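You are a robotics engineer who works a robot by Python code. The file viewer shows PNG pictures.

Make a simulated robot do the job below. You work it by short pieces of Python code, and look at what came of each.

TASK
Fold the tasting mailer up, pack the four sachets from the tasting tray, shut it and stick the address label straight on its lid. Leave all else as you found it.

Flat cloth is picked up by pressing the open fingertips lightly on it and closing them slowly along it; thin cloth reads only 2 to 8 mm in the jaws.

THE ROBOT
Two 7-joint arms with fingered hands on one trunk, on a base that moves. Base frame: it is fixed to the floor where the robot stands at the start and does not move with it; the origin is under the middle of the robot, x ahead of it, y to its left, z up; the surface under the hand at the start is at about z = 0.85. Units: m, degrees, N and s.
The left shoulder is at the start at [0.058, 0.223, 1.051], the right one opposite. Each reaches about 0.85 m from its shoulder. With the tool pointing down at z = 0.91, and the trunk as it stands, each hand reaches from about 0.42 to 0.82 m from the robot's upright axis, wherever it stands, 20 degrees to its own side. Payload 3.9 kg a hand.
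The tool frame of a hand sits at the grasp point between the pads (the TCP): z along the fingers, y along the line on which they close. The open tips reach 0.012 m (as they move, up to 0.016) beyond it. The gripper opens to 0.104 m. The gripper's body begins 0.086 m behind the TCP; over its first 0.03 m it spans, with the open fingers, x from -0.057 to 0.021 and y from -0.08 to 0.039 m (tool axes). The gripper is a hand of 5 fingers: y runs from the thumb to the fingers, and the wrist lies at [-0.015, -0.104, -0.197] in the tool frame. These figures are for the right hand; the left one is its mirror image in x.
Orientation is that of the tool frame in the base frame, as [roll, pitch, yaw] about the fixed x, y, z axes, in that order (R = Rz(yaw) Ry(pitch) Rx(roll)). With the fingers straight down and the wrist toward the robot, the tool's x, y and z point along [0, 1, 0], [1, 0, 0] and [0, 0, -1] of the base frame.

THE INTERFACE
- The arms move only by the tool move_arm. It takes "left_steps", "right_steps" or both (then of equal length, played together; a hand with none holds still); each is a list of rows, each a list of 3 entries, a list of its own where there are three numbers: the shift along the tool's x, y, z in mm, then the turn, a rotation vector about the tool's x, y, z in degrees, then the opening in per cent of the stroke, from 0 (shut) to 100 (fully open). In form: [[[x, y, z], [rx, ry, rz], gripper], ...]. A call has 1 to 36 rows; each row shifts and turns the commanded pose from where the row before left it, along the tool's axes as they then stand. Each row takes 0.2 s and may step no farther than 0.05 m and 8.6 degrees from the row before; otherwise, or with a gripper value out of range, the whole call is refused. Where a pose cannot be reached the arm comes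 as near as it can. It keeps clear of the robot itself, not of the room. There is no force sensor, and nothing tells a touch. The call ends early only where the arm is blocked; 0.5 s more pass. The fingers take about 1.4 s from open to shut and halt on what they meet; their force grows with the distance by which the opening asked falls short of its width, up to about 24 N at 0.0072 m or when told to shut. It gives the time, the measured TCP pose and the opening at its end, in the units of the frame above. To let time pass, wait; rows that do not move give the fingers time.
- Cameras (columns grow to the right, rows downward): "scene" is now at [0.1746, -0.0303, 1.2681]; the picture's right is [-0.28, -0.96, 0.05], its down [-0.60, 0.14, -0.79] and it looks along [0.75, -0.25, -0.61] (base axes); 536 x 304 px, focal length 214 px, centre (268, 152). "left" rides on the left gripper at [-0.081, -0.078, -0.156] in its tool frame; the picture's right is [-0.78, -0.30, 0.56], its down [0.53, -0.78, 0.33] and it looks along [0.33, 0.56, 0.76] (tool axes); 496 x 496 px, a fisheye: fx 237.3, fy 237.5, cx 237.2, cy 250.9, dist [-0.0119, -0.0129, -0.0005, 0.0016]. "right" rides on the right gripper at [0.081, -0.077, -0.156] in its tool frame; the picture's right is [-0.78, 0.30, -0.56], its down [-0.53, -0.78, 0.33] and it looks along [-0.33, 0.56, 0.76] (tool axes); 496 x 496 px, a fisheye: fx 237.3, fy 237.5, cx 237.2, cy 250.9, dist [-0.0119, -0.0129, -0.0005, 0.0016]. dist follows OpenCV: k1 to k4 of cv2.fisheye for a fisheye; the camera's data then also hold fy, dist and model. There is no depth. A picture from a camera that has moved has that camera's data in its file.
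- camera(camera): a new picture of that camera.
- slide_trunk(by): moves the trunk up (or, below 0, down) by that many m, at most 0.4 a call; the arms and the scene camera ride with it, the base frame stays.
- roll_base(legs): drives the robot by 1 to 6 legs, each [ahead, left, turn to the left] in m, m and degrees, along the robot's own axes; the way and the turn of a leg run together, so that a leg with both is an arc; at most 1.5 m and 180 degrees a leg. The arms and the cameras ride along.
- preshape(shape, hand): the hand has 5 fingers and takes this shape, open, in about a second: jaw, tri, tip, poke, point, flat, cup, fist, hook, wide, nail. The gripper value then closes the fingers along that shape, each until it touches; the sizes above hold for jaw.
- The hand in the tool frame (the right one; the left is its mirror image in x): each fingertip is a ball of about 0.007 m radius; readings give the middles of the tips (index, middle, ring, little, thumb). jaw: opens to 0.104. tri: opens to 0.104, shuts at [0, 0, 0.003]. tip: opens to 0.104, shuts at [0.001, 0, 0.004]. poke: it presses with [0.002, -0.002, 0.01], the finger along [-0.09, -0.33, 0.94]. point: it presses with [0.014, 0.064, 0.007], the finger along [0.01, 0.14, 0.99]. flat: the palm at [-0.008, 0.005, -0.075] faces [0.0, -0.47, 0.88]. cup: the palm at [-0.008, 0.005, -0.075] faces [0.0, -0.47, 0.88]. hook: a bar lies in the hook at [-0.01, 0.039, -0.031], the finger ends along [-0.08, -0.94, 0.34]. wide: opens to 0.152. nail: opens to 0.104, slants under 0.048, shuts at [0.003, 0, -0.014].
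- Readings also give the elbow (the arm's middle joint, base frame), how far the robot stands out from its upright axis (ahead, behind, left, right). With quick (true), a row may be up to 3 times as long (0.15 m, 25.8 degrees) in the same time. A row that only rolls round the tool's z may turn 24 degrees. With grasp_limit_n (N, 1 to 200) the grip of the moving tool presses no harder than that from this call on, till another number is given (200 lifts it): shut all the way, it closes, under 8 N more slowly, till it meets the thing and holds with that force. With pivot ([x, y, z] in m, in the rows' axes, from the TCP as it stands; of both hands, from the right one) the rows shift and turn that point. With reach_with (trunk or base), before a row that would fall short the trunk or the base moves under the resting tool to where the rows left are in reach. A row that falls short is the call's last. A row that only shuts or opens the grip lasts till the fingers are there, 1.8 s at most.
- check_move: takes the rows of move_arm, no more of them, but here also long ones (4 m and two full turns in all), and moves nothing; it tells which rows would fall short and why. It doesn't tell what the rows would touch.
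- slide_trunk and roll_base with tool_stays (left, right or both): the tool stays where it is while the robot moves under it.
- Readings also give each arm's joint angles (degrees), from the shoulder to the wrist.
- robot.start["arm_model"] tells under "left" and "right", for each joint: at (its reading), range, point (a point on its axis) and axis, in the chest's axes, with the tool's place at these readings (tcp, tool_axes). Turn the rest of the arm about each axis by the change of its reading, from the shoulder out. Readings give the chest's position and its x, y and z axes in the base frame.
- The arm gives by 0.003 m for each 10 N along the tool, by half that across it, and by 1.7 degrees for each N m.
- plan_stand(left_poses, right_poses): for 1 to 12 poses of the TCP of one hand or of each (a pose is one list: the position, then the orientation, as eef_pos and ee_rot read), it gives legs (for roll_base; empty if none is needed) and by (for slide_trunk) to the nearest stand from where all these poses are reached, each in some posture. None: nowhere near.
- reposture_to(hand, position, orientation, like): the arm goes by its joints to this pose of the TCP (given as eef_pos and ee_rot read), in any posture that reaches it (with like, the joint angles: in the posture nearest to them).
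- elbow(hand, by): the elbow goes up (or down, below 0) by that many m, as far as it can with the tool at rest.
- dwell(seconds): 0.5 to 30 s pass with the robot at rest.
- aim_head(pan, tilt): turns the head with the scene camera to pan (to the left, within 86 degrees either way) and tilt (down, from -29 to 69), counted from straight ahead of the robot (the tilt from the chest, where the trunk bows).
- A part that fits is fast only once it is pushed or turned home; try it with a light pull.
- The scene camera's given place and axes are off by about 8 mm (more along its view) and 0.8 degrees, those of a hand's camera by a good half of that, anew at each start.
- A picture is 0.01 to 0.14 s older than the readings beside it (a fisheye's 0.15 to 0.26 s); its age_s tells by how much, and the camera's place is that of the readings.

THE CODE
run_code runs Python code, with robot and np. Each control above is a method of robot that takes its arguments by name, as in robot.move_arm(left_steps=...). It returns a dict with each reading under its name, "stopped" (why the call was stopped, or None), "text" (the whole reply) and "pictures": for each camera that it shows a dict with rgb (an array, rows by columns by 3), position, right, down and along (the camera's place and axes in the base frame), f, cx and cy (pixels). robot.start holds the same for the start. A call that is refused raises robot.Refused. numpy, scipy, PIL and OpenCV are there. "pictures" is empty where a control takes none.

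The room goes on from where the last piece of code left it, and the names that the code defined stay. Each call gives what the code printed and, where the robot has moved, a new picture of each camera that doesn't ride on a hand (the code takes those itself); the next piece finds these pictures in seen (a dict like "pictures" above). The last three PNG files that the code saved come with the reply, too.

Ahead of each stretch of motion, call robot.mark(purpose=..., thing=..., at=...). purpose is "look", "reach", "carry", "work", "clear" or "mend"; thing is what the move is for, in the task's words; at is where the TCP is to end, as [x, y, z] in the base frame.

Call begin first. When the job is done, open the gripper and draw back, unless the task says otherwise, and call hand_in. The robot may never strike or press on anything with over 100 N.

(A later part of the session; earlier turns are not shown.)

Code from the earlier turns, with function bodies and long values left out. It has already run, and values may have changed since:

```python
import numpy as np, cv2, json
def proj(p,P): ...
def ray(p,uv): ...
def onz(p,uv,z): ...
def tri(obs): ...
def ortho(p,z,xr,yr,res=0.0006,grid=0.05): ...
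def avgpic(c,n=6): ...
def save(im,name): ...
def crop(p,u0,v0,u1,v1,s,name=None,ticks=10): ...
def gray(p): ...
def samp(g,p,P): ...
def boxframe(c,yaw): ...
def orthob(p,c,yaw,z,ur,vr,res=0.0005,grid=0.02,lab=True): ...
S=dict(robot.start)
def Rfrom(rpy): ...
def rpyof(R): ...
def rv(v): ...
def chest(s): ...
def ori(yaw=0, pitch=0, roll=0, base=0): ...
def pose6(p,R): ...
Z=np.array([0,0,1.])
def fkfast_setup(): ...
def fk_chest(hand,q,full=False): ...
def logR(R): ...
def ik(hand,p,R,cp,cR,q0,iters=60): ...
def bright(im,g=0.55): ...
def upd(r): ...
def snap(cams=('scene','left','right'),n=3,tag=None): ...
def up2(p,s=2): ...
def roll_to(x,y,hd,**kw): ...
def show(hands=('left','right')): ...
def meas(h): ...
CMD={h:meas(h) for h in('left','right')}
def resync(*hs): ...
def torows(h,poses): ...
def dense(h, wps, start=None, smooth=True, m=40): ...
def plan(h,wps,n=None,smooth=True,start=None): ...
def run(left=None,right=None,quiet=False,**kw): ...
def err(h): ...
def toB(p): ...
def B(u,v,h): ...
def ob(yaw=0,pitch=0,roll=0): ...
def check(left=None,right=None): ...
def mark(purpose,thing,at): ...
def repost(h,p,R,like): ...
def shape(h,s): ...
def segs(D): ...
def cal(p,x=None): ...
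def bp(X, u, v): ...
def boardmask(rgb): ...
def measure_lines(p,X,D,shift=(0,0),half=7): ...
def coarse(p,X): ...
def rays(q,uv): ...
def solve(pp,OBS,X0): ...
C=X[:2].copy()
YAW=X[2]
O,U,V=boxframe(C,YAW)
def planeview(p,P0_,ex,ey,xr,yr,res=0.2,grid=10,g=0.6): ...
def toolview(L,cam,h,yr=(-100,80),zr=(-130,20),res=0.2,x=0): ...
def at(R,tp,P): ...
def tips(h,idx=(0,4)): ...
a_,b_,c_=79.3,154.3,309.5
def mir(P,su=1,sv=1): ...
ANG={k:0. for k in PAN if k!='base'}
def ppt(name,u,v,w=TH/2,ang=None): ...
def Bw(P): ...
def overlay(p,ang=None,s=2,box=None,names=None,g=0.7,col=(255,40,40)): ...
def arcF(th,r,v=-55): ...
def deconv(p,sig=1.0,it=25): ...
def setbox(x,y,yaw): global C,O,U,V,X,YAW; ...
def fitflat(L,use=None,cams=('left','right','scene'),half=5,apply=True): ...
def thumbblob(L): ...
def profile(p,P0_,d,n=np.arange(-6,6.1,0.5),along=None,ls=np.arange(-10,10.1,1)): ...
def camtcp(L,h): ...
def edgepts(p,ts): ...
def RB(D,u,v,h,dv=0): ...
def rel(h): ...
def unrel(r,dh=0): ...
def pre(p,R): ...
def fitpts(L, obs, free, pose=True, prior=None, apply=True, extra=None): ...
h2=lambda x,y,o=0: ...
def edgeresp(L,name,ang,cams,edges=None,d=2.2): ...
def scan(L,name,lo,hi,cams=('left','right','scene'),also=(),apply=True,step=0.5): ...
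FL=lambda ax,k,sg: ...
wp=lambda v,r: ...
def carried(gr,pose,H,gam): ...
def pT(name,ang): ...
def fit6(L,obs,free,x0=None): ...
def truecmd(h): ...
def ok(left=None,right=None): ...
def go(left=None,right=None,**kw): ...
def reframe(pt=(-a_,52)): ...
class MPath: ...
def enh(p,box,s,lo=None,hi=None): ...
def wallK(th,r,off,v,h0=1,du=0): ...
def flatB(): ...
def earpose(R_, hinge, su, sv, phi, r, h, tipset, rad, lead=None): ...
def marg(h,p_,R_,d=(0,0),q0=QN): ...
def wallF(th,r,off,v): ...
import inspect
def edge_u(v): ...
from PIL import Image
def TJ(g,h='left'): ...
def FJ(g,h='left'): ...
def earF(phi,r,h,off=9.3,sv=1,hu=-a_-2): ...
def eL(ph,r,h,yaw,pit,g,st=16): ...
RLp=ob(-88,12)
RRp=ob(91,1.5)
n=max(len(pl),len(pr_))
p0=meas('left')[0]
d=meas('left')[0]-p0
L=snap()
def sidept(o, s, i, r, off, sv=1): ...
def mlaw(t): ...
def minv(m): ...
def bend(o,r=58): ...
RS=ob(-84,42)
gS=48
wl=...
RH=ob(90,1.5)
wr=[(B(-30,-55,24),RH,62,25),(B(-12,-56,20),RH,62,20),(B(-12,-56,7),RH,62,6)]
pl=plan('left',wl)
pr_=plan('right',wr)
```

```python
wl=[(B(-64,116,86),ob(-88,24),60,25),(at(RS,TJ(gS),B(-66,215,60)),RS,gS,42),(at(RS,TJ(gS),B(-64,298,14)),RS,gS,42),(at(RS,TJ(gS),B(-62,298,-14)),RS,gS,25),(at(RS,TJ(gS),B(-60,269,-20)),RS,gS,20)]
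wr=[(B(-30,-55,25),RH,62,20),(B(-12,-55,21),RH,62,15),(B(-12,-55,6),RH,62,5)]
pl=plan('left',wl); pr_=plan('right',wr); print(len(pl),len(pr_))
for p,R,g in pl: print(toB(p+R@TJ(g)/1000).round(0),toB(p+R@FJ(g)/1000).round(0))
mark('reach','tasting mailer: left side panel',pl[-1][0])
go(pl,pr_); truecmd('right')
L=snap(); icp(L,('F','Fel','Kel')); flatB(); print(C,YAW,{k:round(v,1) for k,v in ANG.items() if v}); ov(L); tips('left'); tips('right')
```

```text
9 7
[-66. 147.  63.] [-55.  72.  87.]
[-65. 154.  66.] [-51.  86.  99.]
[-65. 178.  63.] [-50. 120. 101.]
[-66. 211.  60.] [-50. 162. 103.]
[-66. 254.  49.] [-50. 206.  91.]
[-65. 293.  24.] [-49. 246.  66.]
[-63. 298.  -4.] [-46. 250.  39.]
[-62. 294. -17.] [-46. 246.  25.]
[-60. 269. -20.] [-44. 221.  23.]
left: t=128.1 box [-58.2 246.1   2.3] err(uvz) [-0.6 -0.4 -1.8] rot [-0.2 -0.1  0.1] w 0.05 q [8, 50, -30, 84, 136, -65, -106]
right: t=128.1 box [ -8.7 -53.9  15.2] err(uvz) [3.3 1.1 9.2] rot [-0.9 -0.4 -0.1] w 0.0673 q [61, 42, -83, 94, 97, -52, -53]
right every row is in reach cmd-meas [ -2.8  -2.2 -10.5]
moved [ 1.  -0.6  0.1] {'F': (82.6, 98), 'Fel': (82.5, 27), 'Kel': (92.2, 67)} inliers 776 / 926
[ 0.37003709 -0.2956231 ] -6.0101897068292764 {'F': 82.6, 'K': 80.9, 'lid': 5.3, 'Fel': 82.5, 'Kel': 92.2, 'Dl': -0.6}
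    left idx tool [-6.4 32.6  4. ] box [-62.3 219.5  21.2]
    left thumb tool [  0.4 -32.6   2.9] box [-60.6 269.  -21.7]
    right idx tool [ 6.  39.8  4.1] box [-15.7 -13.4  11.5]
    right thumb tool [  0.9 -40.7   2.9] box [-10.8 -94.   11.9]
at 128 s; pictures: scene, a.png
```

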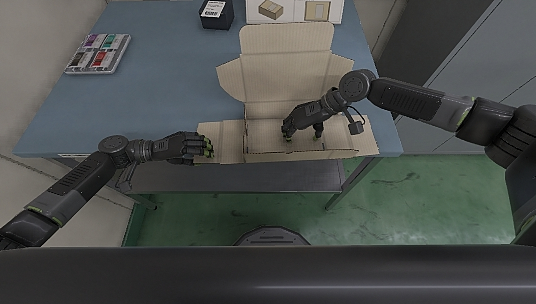

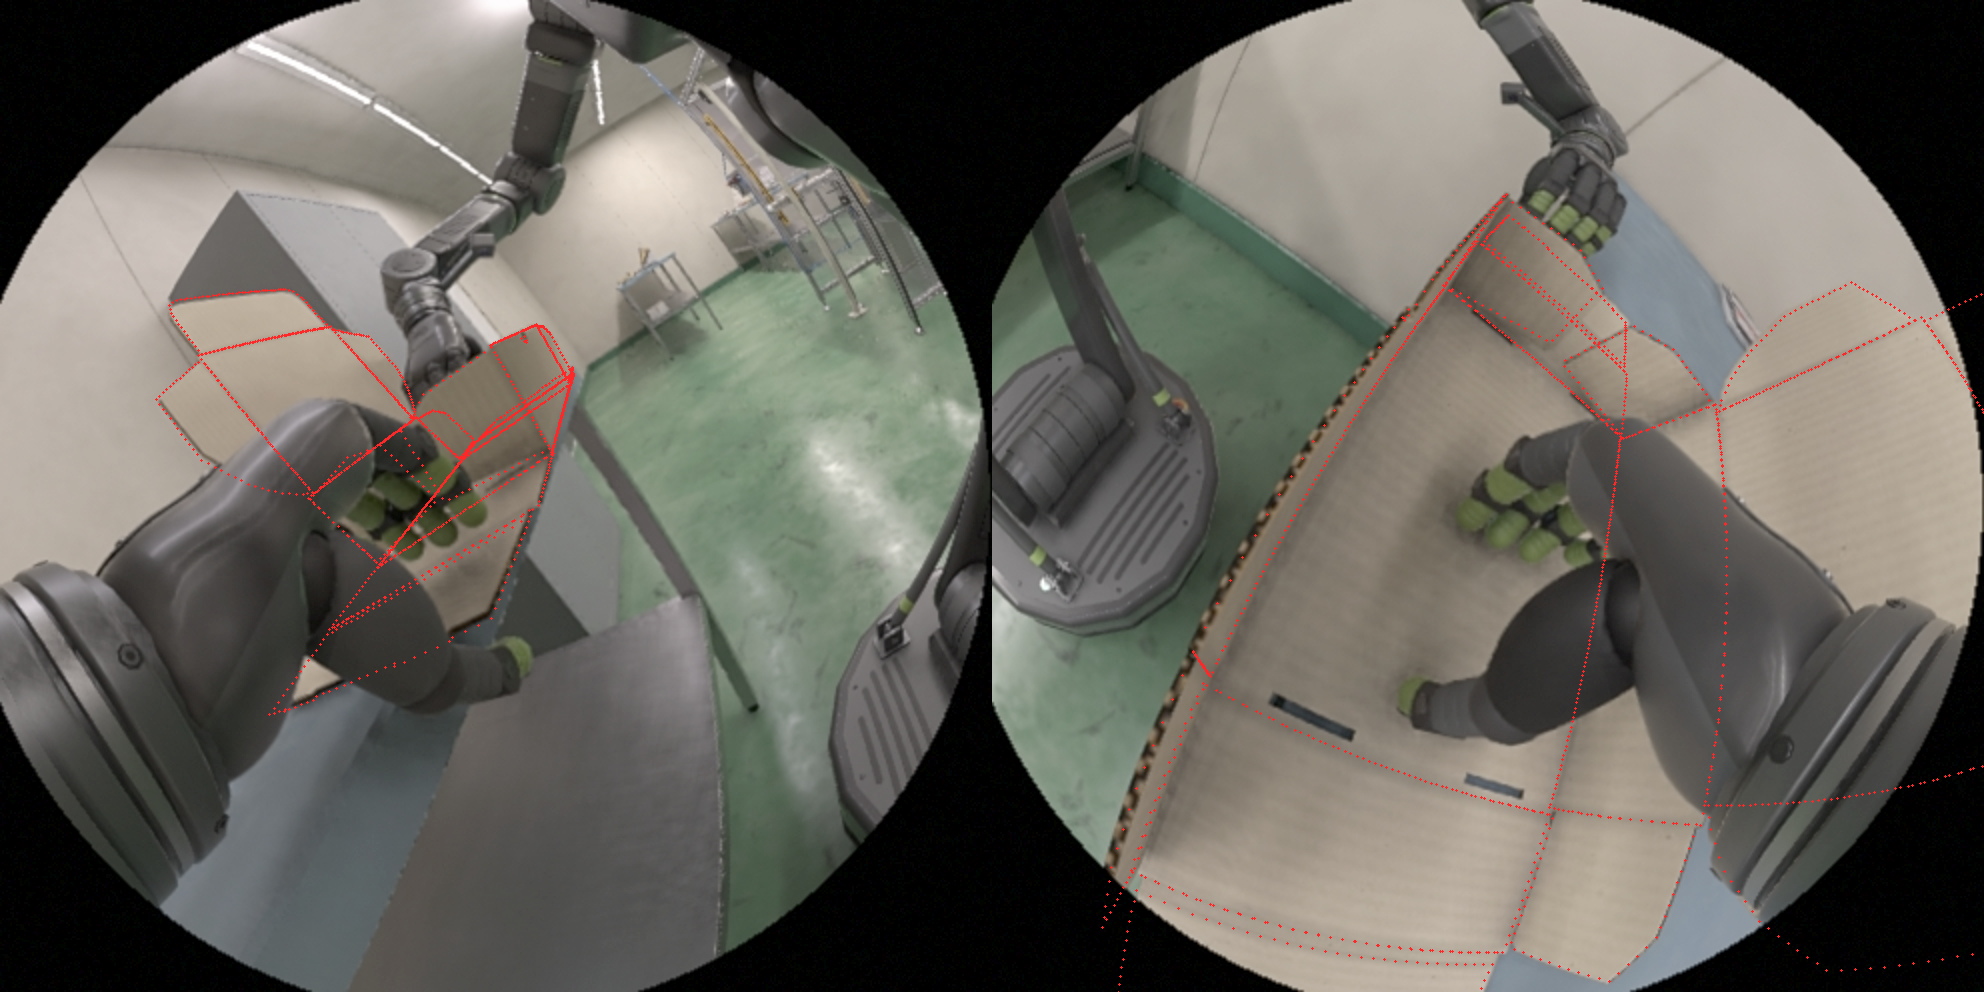

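```python
def sT(h,o,s,i,r,u,yaw,pit,g,st=30,off=9.3):
    sv=1 if h=='left' else -1
    R=ob(yaw*sv,pit); v,hh=sidept(o,s,i,r,off,sv); return (at(R,TJ(g),B(u,v,hh)),R,g,st)
wl=[sT('left',0,0,0,58,-60,-84,42,48,15),sT('left',15,6.5,5.7,57,-57,-85,42,44),sT('left',30,8.4,7.4,56,-51,-86,42,38),sT('left',45,10.3,9.2,55,-44,-87,41,32),
    sT('left',60,12.4,11,55,-37,-88,40,26),sT('left',75,16,13,55,-30,-89,39,22),sT('left',88,24,18,55,-25,-90,38,22,22),sT('left',90,34,30,55,-22,-90,37,22,18)]
pl=plan('left',wl); print(len(pl))
mark('work','tasting mailer: left side wall',pl[-1][0])
go(pl)
L=snap(); ANG.update(Ol=89,Sl=33,Il=29,Fel=88)
icp(L,('F','Ol','Sl','Il','K')); flatB(); print(C,YAW,{k:round(v,1) for k,v in ANG.items() if v}); ov(L); tips('left'); tips('right')
```

```text
12
left: t=131.1 box [-22.4  59.9 131.5] err(uvz) [-0.4 -0.3 -0.6] rot [0.1 0.  0. ] w 0.0241 q [36, 39, -48, 102, 112, -49, -63]
moved [-1.1  0.   0.1] {'F': (83.2, 134), 'Ol': (89.5, 40), 'Sl': (34.4, 0), 'Il': (30.8, 57), 'K': (81.0, 0)} inliers 667 / 792
[ 0.36898929 -0.29549992] -5.926881989788086 {'F': 83.2, 'K': 81.0, 'lid': 5.3, 'Fel': 88, 'Kel': 92.2, 'Dl': -0.6, 'Ol': 89.5, 'Sl': 34.4, 'Il': 30.8}
    left idx tool [-5.7 18.4  3. ] box [-27.   43.4 140.1]
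    left thumb tool [  2.  -19.6   2.7] box [-19.3  74.  117.6]
    right idx tool [ 6.  39.8  4.1] box [-15.7 -14.5  11.6]
    right thumb tool [ -0.3 -39.6   3.3] box [ -9.8 -94.   11.4]
at 131 s; pictures: scene, a.png
```

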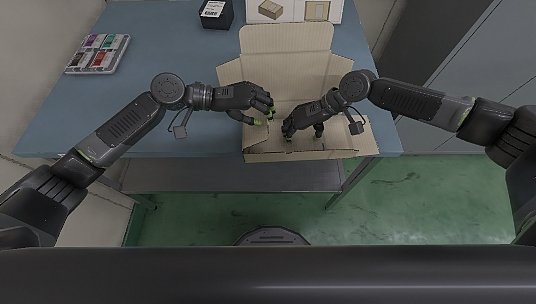

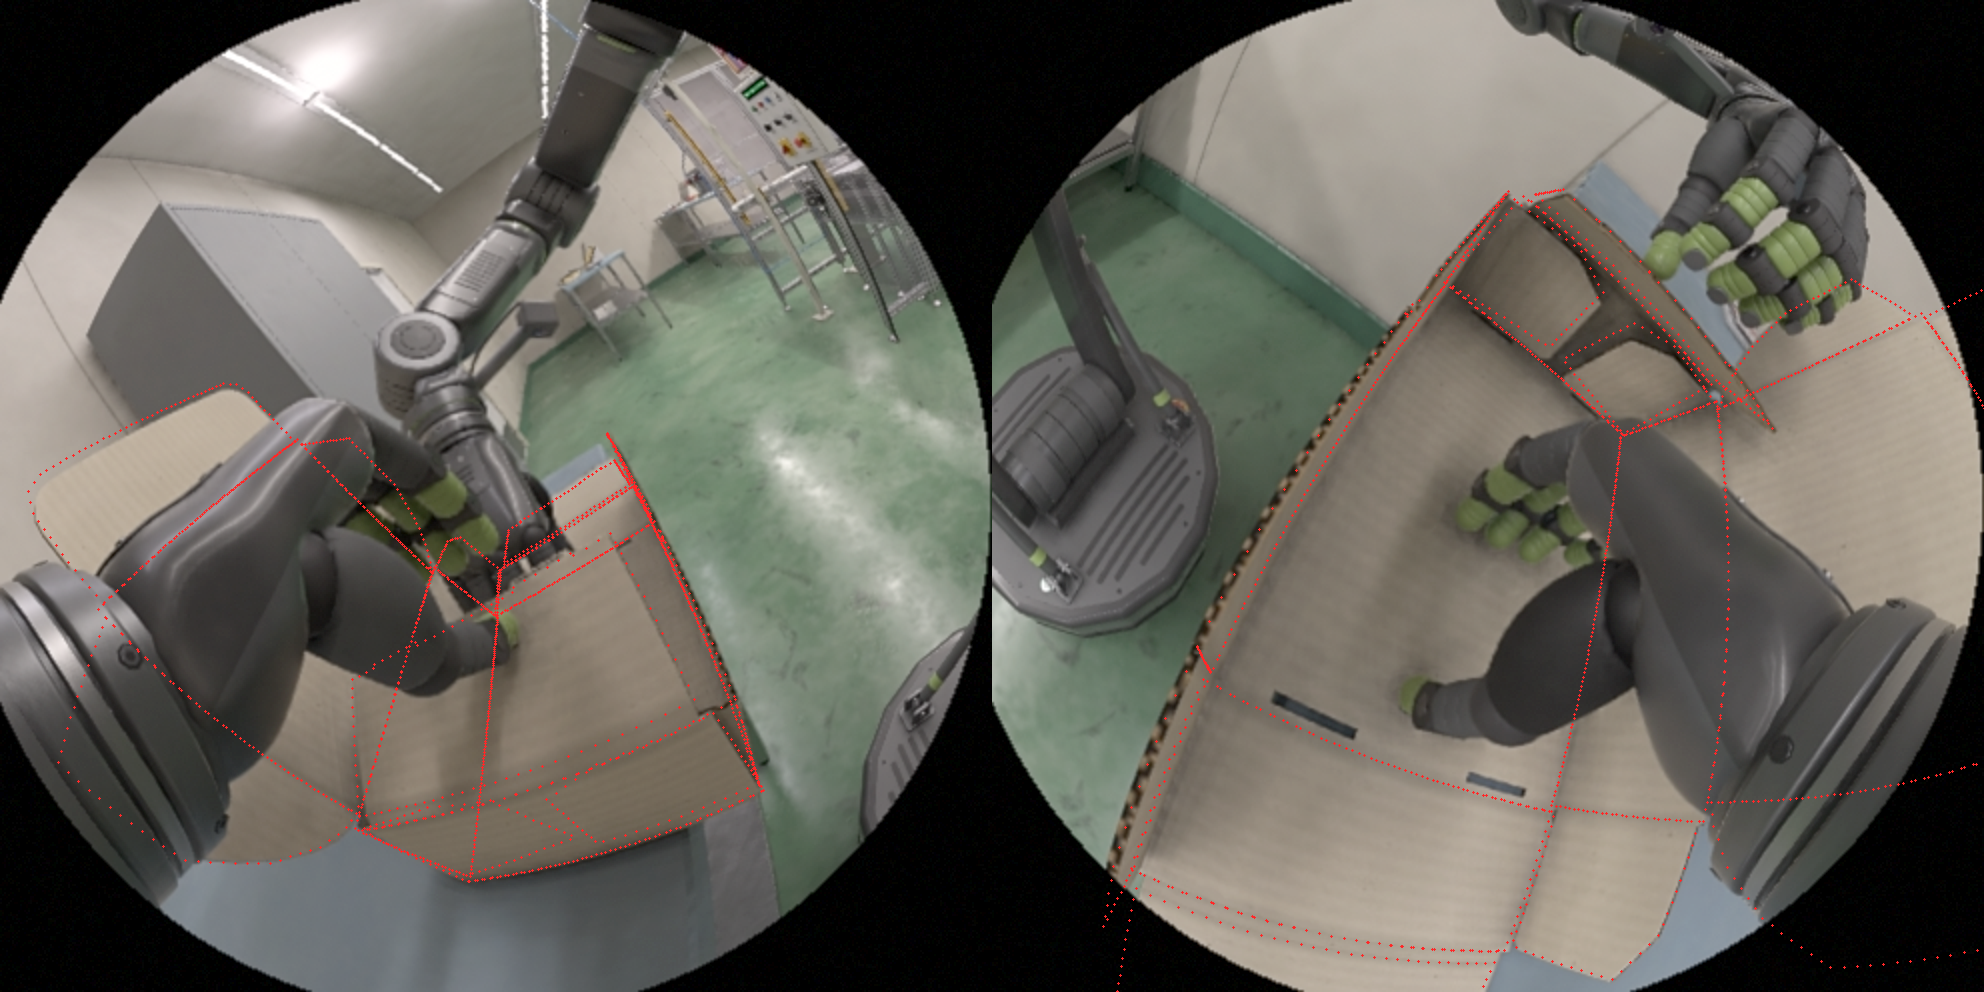

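```python
def two(h,f,t,u,st=10,yaw=90):
    # f,t: (|v|,h) of finger and thumb ball centres
    sv=1 if h=='left' else -1
    f=np.array(f,float); t=np.array(t,float); d=f-t; dist=np.linalg.norm(d)
    pit=np.degrees(np.arctan2(d[1],-d[0]))+np.degrees(1.2/dist); g=float(np.clip((dist-15)/1.04,0,100))
    R=ob(-yaw*sv,pit); return (at(R,TJ(g),B(u,sv*t[0],t[1])),R,g,st)
def fing(psi,r,off=9.3): e=psi-90; return sidept(90,e*0.53,e*0.47,r,off)
def slow(h,w,k):
    # k rows for each leg
    out=[]; st=None
    for wi,ki in zip(w,k):
        out+=plan(h,[wi[:3]],n=ki,start=st); st=out[-1]
    return out
w=[two('left',fing(156,57),fing(156,19),-22),two('left',fing(159,50),(126,93),-22),two('left',fing(165,48),(133,78),-22),two('left',fing(180,48),(132,66),-22),two('left',fing(200,50),(131,58),-22)]
pl=slow('left',w,[3,2,2,2,2])
for p,R,g in pl: print(toB(p+R@TJ(g)/1000).round(0),toB(p+R@FJ(g)/1000).round(0),round(g))
mark('work','tasting mailer: left inner panel',pl[-1][0])
go(pl)
L=snap(); ANG.update(Ol=89,Sl=58,Il=52)
icp(L,('F','Ol','Il','K')); flatB(); print(C,YAW,{k:round(v,1) for k,v in ANG.items() if v}); ov(L); tips('left'); tips('right')
```

```text
[-21.  85. 113.] [-10.  52. 133.] 22
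[-22.  95. 107.] [-11.  62. 125.] 22
[-22. 106. 102.] [-11.  71. 117.] 22
[-22. 116.  97.] [-11.  73. 115.] 30
[-22. 126.  93.] [-11.  76. 112.] 37
[-22. 130.  86.] [-11.  75. 109.] 43
[-22. 133.  78.] [-11.  75. 107.] 48
[-22. 132.  72.] [-11.  72. 100.] 49
[-22. 132.  66.] [-11.  70.  94.] 51
[-22. 132.  62.] [-11.  68.  84.] 50
[-22. 131.  58.] [-11.  67.  75.] 49
left: t=133.9 box [-22.7  99.8  69.7] err(uvz) [-0.7  0.3 -0.3] rot [-0.4 -0.2 -0.1] w 0.0527 q [44, 42, -59, 102, 95, -53, -50]
moved [ 1.2 -0.9 -0.4] {'F': (83.2, 130), 'Ol': (88.4, 27), 'Il': (64.1, 30), 'K': (81.7, 0)} inliers 643 / 760
[ 0.37008885 -0.29648619] -6.2847655506082845 {'F': 83.2, 'K': 81.7, 'lid': 5.3, 'Fel': 88, 'Kel': 92.2, 'Dl': -0.6, 'Ol': 88.4, 'Sl': 58, 'Il': 64.1}
    left idx tool [-4.6 31.8  4.4] box [-29.   68.7  74.4]
    left thumb tool [  0.5 -34.1   3.6] box [-24.2 132.2  56.6]
    right idx tool [ 6.  39.8  4.1] box [-16.8 -13.9  11.6]
    right thumb tool [ -0.3 -39.6   3.3] box [-10.5 -93.3  11.8]
at 134 s; pictures: scene, a.png
```

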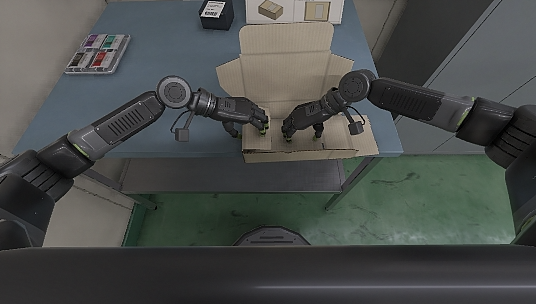

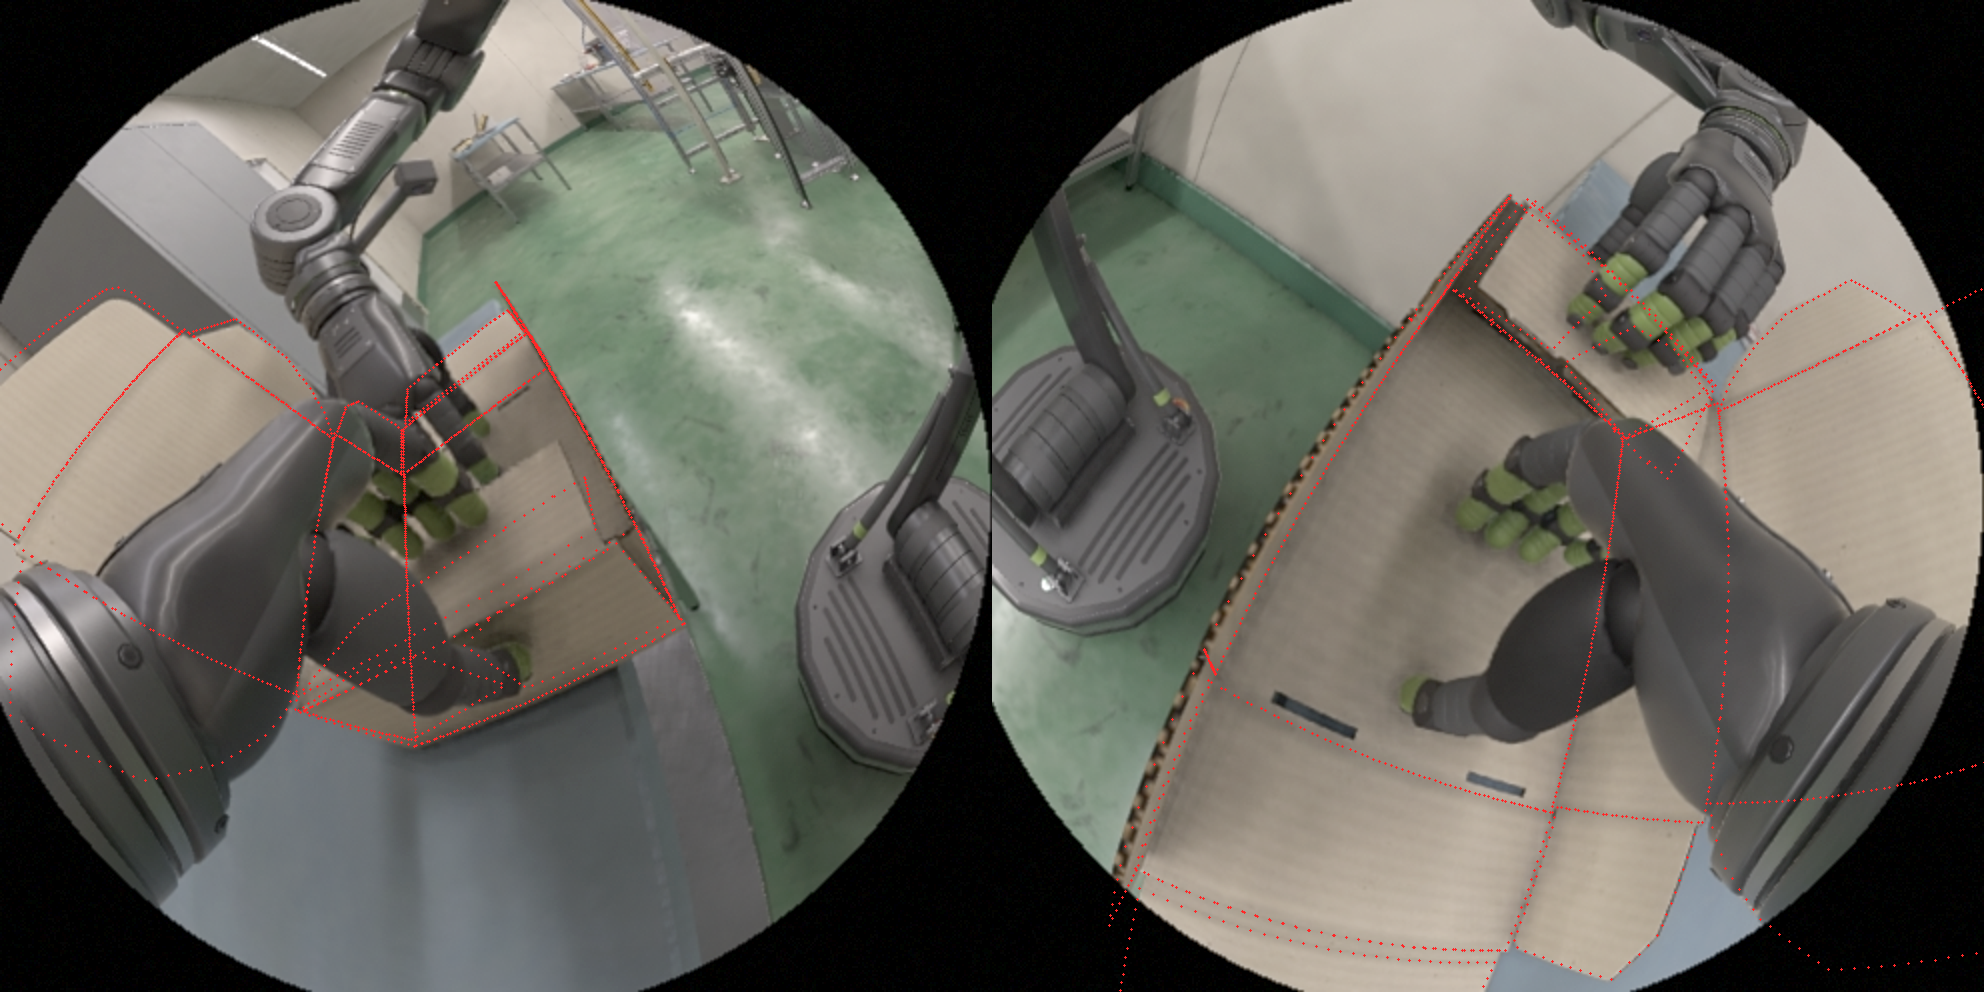

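```python
w=[two('left',fing(220,50),(130.5,51),-21),two('left',fing(238,50),(130.5,43),-20),two('left',fing(255,50),(130.5,35),-19)]
pl=slow('left',w,[2,3,3])
for p,R,g in pl: print(toB(p+R@TJ(g)/1000).round(0),toB(p+R@FJ(g)/1000).round(0),round(g))
mark('work','tasting mailer: left inner panel',pl[-1][0])
go(pl)
L=snap(); ANG.update(Ol=89,Sl=87,Il=78)
icp(L,('F','Ol','Il','K')); flatB(); print(C,YAW,{k:round(v,1) for k,v in ANG.items() if v}); ov(L); tips('left'); tips('right')
```

```text
[-23. 131.  55.] [-11.  70.  66.] 46
[-21. 130.  51.] [-10.  72.  57.] 42
[-21. 131.  48.] [-10.  75.  53.] 39
[-20. 131.  46.] [-9. 79. 48.] 36
[-20. 130.  43.] [-9. 82. 44.] 32
[-20. 131.  40.] [-9. 86. 40.] 28
[-19. 131.  38.] [-8. 90. 37.] 24
[-19. 130.  35.] [-8. 94. 34.] 21
left: t=136.1 box [-19.1 113.   37.9] err(uvz) [-0.1  1.1 -0. ] rot [-0.4 -0.1  0.3] w 0.0309 q [51, 39, -68, 101, 82, -60, -38]
moved [-1.8  0.   0.1] {'F': (85.9, 130), 'Ol': (87.4, 29), 'Il': (62.2, 20), 'K': (82.1, 0)} inliers 616 / 709
[ 0.36825912 -0.29624204] -6.2174496786617635 {'F': 85.9, 'K': 82.1, 'lid': 5.3, 'Fel': 88, 'Kel': 92.2, 'Dl': -0.6, 'Ol': 87.4, 'Sl': 87, 'Il': 62.2}
    left idx tool [-5.2 20.   3.2] box [-22.2  92.9  35. ]
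    left thumb tool [  0.4 -18.9   2.1] box [-16.8 131.8  35.5]
    right idx tool [ 6.  39.8  4.1] box [-15.2 -13.7  11.7]
    right thumb tool [ -0.3 -39.6   3.3] box [ -8.6 -93.1  11.7]
at 137 s; pictures: scene, a.png
```

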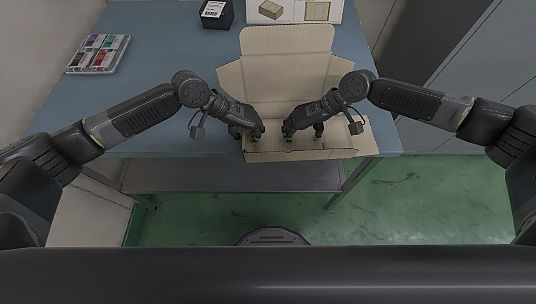

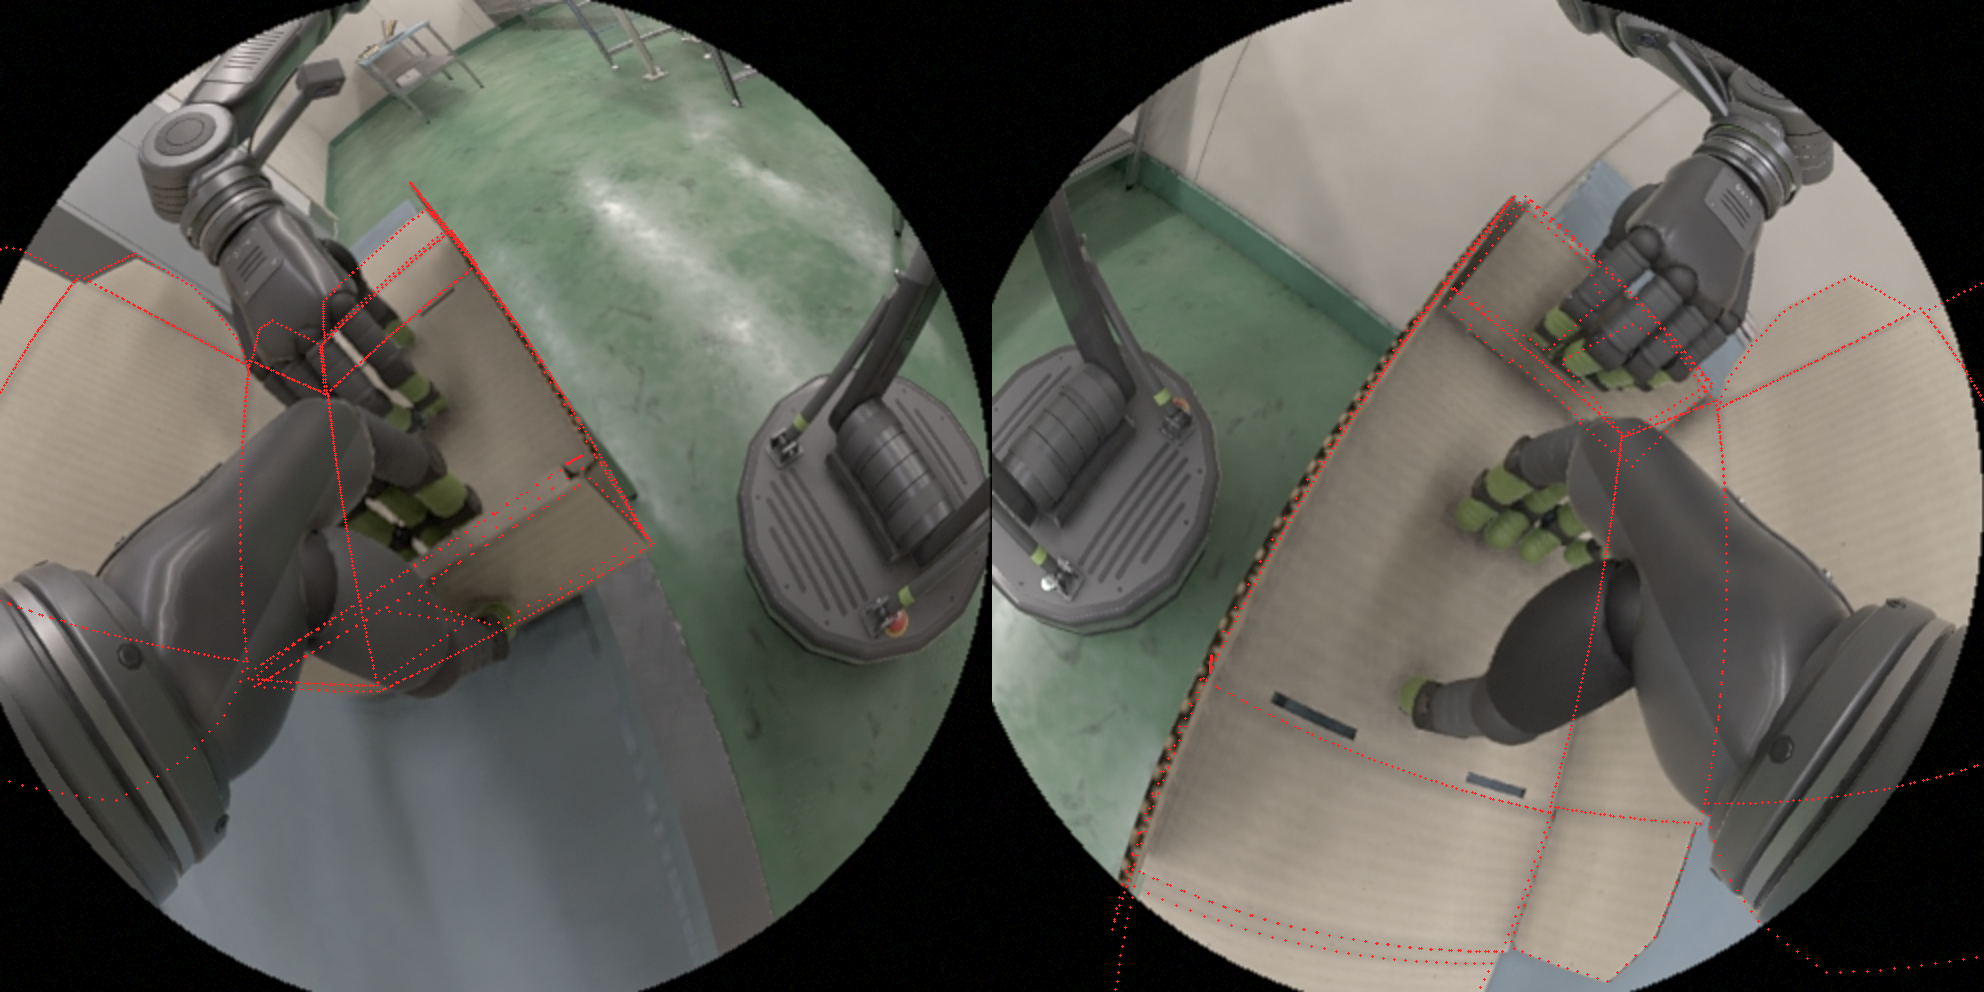

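```python
R=ob(-90,0)
pl=slow('left',[(B(-19,116,33),R,13),(B(-19,118.5,30),R,5),(B(-19,119,30),R,0),(B(-19,119,30),R,0)],[2,2,1,2])
mark('work','tasting mailer: left inner panel',pl[-1][0])
go(pl)
L=snap(); ANG.update(Ol=90,Sl=90,Il=90)
icp(L,('F','Ol','K')); flatB(); print(C,YAW,{k:round(v,1) for k,v in ANG.items() if v}); ov(L); tips('left',(0,1,2,3,4)); tips('right')
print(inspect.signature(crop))
def big(p,x0,y0,x1,y1,name,k=6,gain=1.3):
    a=np.clip(p['rgb'][y0:y1,x0:x1]*gain,0,255).astype(np.uint8); Image.fromarray(a).resize(((x1-x0)*k,(y1-y0)*k),Image.BICUBIC).save(name)
big(L['right'],205,70,405,250,'b.png')
```

```text
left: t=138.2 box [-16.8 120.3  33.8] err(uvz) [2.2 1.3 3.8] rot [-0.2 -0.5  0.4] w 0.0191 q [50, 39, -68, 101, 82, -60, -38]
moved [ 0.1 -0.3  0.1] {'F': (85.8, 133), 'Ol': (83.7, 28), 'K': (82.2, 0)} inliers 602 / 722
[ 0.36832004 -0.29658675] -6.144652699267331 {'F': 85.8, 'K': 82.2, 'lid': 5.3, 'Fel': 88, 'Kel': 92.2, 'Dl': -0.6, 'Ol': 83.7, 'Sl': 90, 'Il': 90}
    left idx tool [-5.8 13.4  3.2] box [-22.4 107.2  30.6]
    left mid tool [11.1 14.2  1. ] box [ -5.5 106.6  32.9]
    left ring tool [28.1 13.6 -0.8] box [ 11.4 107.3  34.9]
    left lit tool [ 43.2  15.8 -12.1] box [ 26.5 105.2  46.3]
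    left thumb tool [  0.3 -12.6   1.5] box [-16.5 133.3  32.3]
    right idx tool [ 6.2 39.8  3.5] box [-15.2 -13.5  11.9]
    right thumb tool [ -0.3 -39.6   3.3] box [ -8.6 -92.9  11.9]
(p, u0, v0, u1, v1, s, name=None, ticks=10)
at 139 s; pictures: scene, a.png, b.png
```

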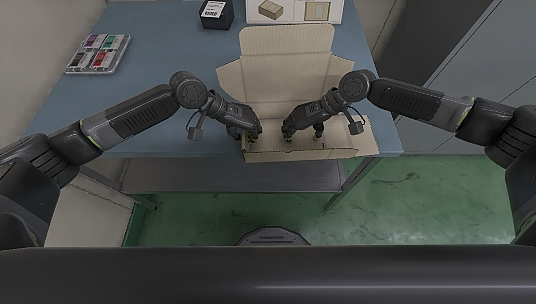

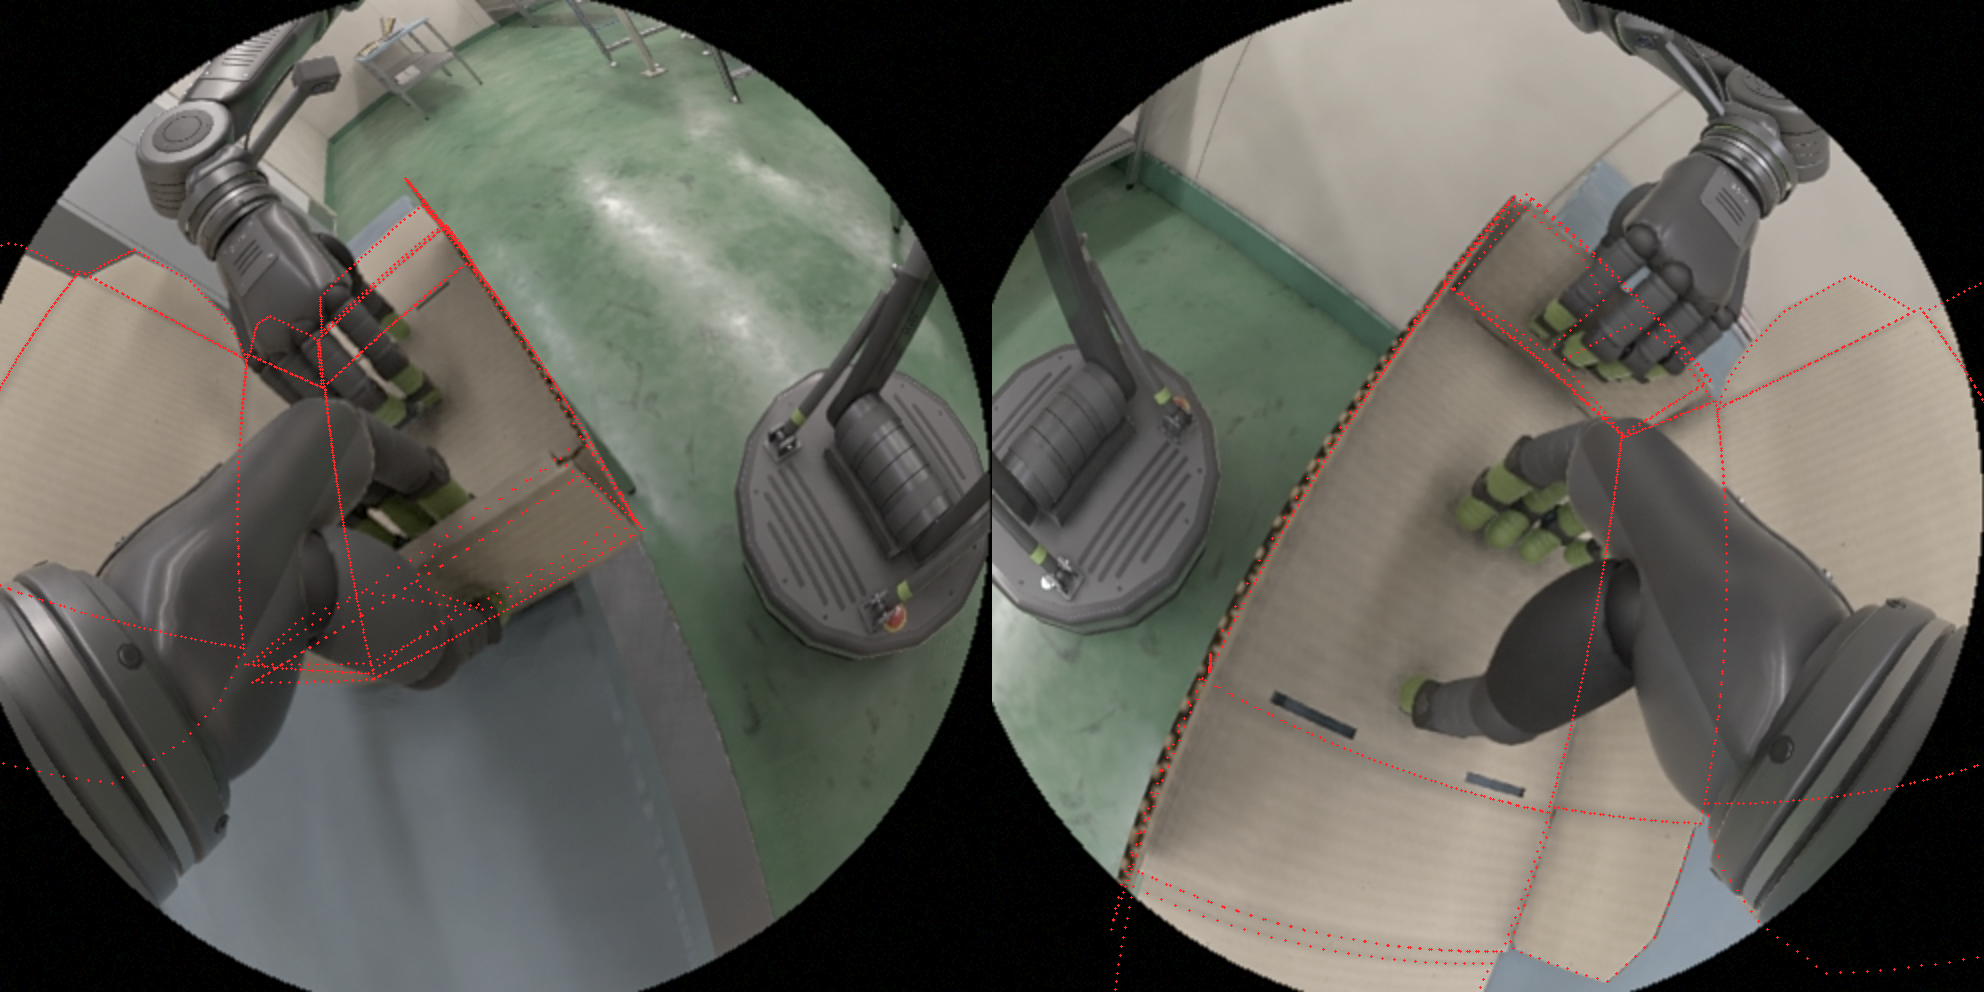

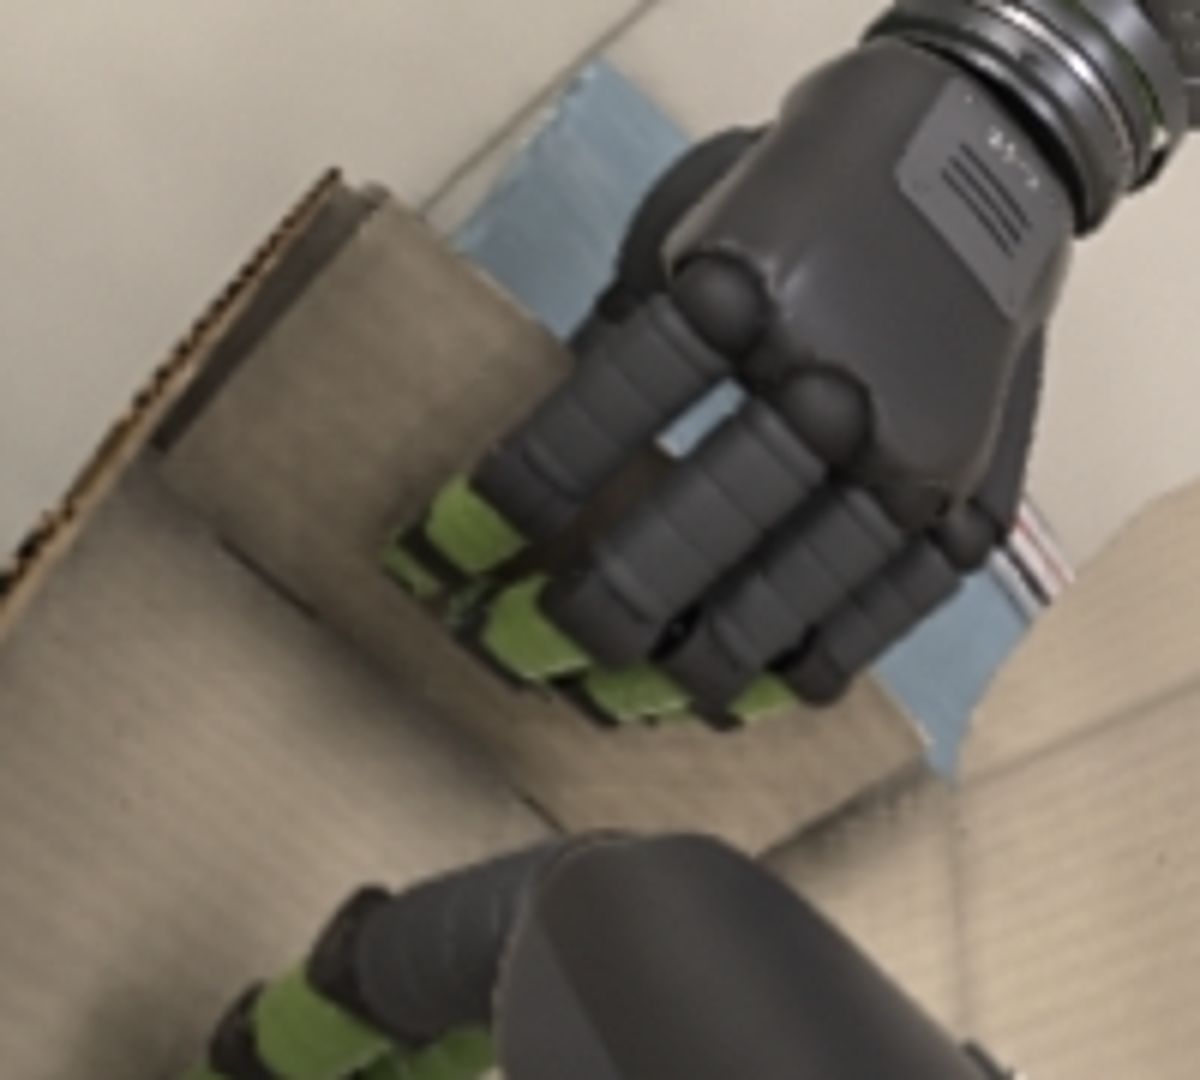

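```python
cp,cR=chest(S); qR=np.array(S['right_joint angles'])
print([round(edge_u(v),1) for v in (-280,0,280)])
pL,RL0=CMD['left']; keep=(C[0],C[1],YAW)
dy=-3.5; Rz=rv([0,0,dy]); piv=meas('left')[0]
cn=piv+Rz@(np.r_[C,piv[2]]-piv)
wl=[(pL+Z*0.003,RL0,0),(pL+Z*0.003,Rz@RL0,0)]
pl=slow('left',wl,[3,4])
w0=[(B(-12,-56,26),ob(90,3),55,10)]
setbox(cn[0],cn[1],YAW+dy); print([round(edge_u(v),1) for v in (-280,0,280)])
TS=np.array([[6,7,4],[-11,7,4],[-27,8,0],[-42,10,-12],[6,24,-12],[-11,24,-12],[-27,24,-15],[0,-8,3]],float)
wr=w0+[(B(-12,-130,40),ob(90,24),25),(B(0,-225,34),ob(92,44),0),(B(70,-238,30),ob(96,47),0),(B(116,-215,29),ob(100,47),0)]
pr_=plan('right',wr); print(len(pr_))
for ph,yw in ((0,100),(30,97),(60,92),(90,85),(110,78),(135,72)):
    R=ob(yw,47); p,Q=earpose(R,(a_+5.5,-120.3),1,-1,ph,62 if ph<70 else 57,32,TS,9); print(ph,toB(p).round(0),marg('right',p,R,q0=qR))
setbox(*keep)
print(ok(pl,pr_))
```

```text
[np.float64(-62.8), np.float64(-49.0), np.float64(-35.1)]
[np.float64(-38.3), np.float64(-41.6), np.float64(-44.8)]
11
0 [ 102. -189.   18.] x37
30 [  69. -186.   18.] x7
60 [  42. -168.   18.] 19(j6)
90 [  25. -138.   18.] 31(j6)
110 [  11. -114.   17.] 42(j6)
135 [  7. -81.  16.] 49(j5)
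right hand would fall short: row 10, 11 (row 10: joint 4, 6 at its end (1 is at the shoulder); short by 0.031 m and 2.0 degrees; the last pose is in reach with the trunk moved by -0.2 m; with reach_with the robot looks for a place from which the rows are in reach)
left fingertips at the last pose, as now bent (base frame): [[0.354, -0.186, 0.878], [0.37, -0.19, 0.879], [0.387, -0.192, 0.881], [0.401, -0.198, 0.892], [0.363, -0.166, 0.879]]
right fingertips at the last pose, as now bent (base frame): [[0.434, -0.499, 0.904], [0.451, -0.5, 0.903], [0.468, -0.502, 0.906], [0.483, -0.51, 0.917], [
False
at 139 s; pictures: scene
```

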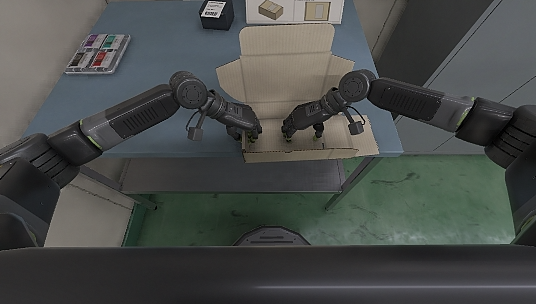

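```python
keep=(C[0],C[1],YAW); dy=-3.0; Rz=rv([0,0,dy]); cn=piv+Rz@(np.r_[C,piv[2]]-piv); setbox(cn[0],cn[1],YAW+dy)
qL=np.array(S['left_joint angles'])
PR=[(B(116,-215,29),ob(92,47)),(B(100,-187,27),ob(92,47)),(B(7,-85,27),ob(72,47)),(at(ob(72,48),TJ(82),B(-100,-187,20)),ob(72,48)),(at(ob(84,42),TJ(48),B(-62,-298,-14)),ob(84,42)),(B(-22,-60,131),ob(90,37)),(B(-19,-119,30),ob(90,0))]
PLs=[(B(-12,110,15),ob(-90,-7)),(B(-19,119,33),ob(-90,0))]
cp0=cp.copy()
for dz in (0,-0.06,-0.12):
  for d in ((0,0),(0.03,0),(0,-0.06),(0.03,-0.06),(0.03,-0.1)):
    cp=cp0+Z*dz
    print(dz,d,[marg('right',p,R,d,q0=qR) for p,R in PR],[marg('left',p,R,d,q0=qL) for p,R in PLs])
cp=cp0; setbox(*keep)
```

```text
0 (0, 0) ['x35', 'x18', '49(j5)', '43(j4)', '22(j6)', '44(j5)', '44(j4)'] ['49(j4)', '45(j4)']
0 (0.03, 0) ['x15', '10(j6)', '48(j5)', '39(j4)', '23(j6)', '39(j4)', '38(j4)'] ['42(j4)', '38(j4)']
0 (0, -0.06) ['x18', '5(j4)', '50(j2)', '37(j4)', '30(j6)', '43(j4)', '44(j4)'] ['47(j4)', '44(j4)']
0 (0.03, -0.06) ['13(j6)', '20(j6)', '50(j4)', '33(j4)', '31(j6)', '37(j4)', '37(j4)'] ['40(j4)', '38(j4)']
0 (0.03, -0.1) ['20(j6)', '25(j6)', '49(j4)', '30(j4)', '37(j6)', '36(j4)', '38(j4)'] ['40(j4)', '38(j4)']
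-0.06 (0, 0) ['x13', '11(j6)', '47(j5)', '34(j4)', '24(j6)', '40(j4)', '39(j4)'] ['43(j4)', '40(j4)']
-0.06 (0.03, 0) ['9(j6)', '16(j6)', '43(j4)', '29(j4)', '25(j6)', '33(j4)', '32(j4)'] ['37(j4)', '33(j4)']
-0.06 (0, -0.06) ['13(j6)', '20(j6)', '46(j4)', '28(j4)', '32(j6)', '38(j4)', '39(j4)'] ['42(j4)', '40(j4)']
-0.06 (0.03, -0.06) ['19(j6)', '24(j6)', '40(j4)', '23(j4)', '34(j6)', '31(j4)', '32(j4)'] ['35(j4)', '33(j4)']
-0.06 (0.03, -0.1) ['24(j6)', '28(j6)', '39(j4)', '21(j4)', '39(j5)', '31(j4)', '33(j4)'] ['35(j4)', '33(j4)']
-0.12 (0, 0) ['7(j6)', '15(j6)', '41(j4)', '27(j4)', '25(j6)', '37(j4)', '36(j4)'] ['40(j4)', '37(j4)']
-0.12 (0.03, 0) ['13(j6)', '19(j6)', '35(j4)', 'x67', '27(j6)', '30(j4)', '29(j4)'] ['33(j4)', '30(j4)']
-0.12 (0, -0.06) ['18(j6)', '23(j6)', '38(j4)', '20(j4)', '34(j6)', '35(j4)', '36(j4)'] ['39(j4)', '37(j4)']
-0.12 (0.03, -0.06) ['21(j6)', '26(j6)', '32(j4)', '16(j4)', '34(j5)', '28(j4)', '29(j4)'] ['32(j4)', '30(j4)']
-0.12 (0.03, -0.1) ['26(j6)', '30(j6)', '31(j4)', '13(j4)', '36(j5)', '28(j4)', '29(j4)'] ['32(j4)', '31(j4)']
at 139 s; pictures: none, as the robot has not moved
```

```python
ps=cal(L['scene'])
for uv in ((405,155),(470,155)): print(onz(ps,uv,0).round(2))
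pL,RL0=CMD['left']; dy=-3.2; Rz=rv([0,0,dy])
pl=slow('left',[(pL+Z*0.003,RL0,0),(pL+Z*0.003,Rz@RL0,0)],[3,3])
pr_=slow('right',[(B(-12,-56,24),ob(90,3),58),(B(-22,-75,42),ob(88,22),25)],[2,4])
mark('carry','tasting mailer',pl[-1][0])
go(pl,pr_)
mark('reach','tasting mailer: right back ear',B(8,-165,42))
r=upd(robot.roll_base(legs=[[0.03,-0.09,0.0]],tool_stays='left')); resync(); show()
cn=piv+Rz@(np.r_[C,piv[2]]-piv); setbox(cn[0],cn[1],YAW+dy); ANG.update(Ol=90,Sl=90,Il=90,Fel=90,Kel=90)
L=snap(); icp(L,('F','K','lid')); flatB(); print(C,YAW,{k:round(v,1) for k,v in ANG.items() if v}); ov(L); tips('left'); tips('right')
print([round(edge_u(v),1) for v in (-280,0,280)]); truecmd('left'); truecmd('right')
```

```text
[ 0.6 -1.3  0. ]
[ 0.53 -1.77  0.  ]
left: t=141.0 box [-16.6 119.5  34. ] err(uvz) [2.3 0.1 1. ] rot [0.1 0.2 0.2] w 0.0127 q [51, 38, -68, 99, 84, -61, -42]
right: t=141.0 box [-20.3 -76.4  41.6] err(uvz) [ 1.7 -1.4 -0.4] rot [ 0.2 -0.3 -0.3] w 0.0306 q [47, 51, -69, 93, 123, -50, -80]
t 143.7 stopped: None base [-0.0223, -0.2827, -8.4] chest [-0.05, -0.2792, 1.2525]
  left [0.3642, -0.1762, 0.8838] [180.0, 0.2, -9.2] w 0.0106 jaw q [45.6, 53.4, -63.9, 106.0, 91.3, -60.6, -51.9]
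  right [0.3558, -0.4621, 0.8912] [158.0, 0.1, 171.8] w 0.0246 jaw q [47.3, 51.2, -69.1, 92.6, 123.3, -50.1, -80.1]
moved [ 8.4 -1.2  3.7] {'F': (85.3, 128), 'K': (84.5, 0), 'lid': (0.4, 0)} inliers 713 / 861
[ 0.36962098 -0.2991065 ] -5.620680869478578 {'F': 85.3, 'K': 84.5, 'lid': 0.4, 'Fel': 90, 'Kel': 90, 'Dl': -0.6, 'Ol': 90, 'Sl': 90, 'Il': 90}
    left idx tool [-5.2 11.5  2.6] box [-23.3 110.6  31.7]
    left thumb tool [ 0.4 -7.3  2.2] box [-16.6 129.   32.1]
    right idx tool [ 6.1 20.3  3.9] box [  -3.  -143.    45.7]
    right thumb tool [ -0.1 -20.5   3. ] box [   1.5 -181.4   31.2]
[np.float64(-67.1), np.float64(-50.7), np.float64(-34.3)]
left every row is in reach cmd-meas [-1.6  0.2  0.3]
right every row is in reach cmd-meas [ 0.3 -1.7 -0.6]
at 144 s; pictures: scene, a.png
```

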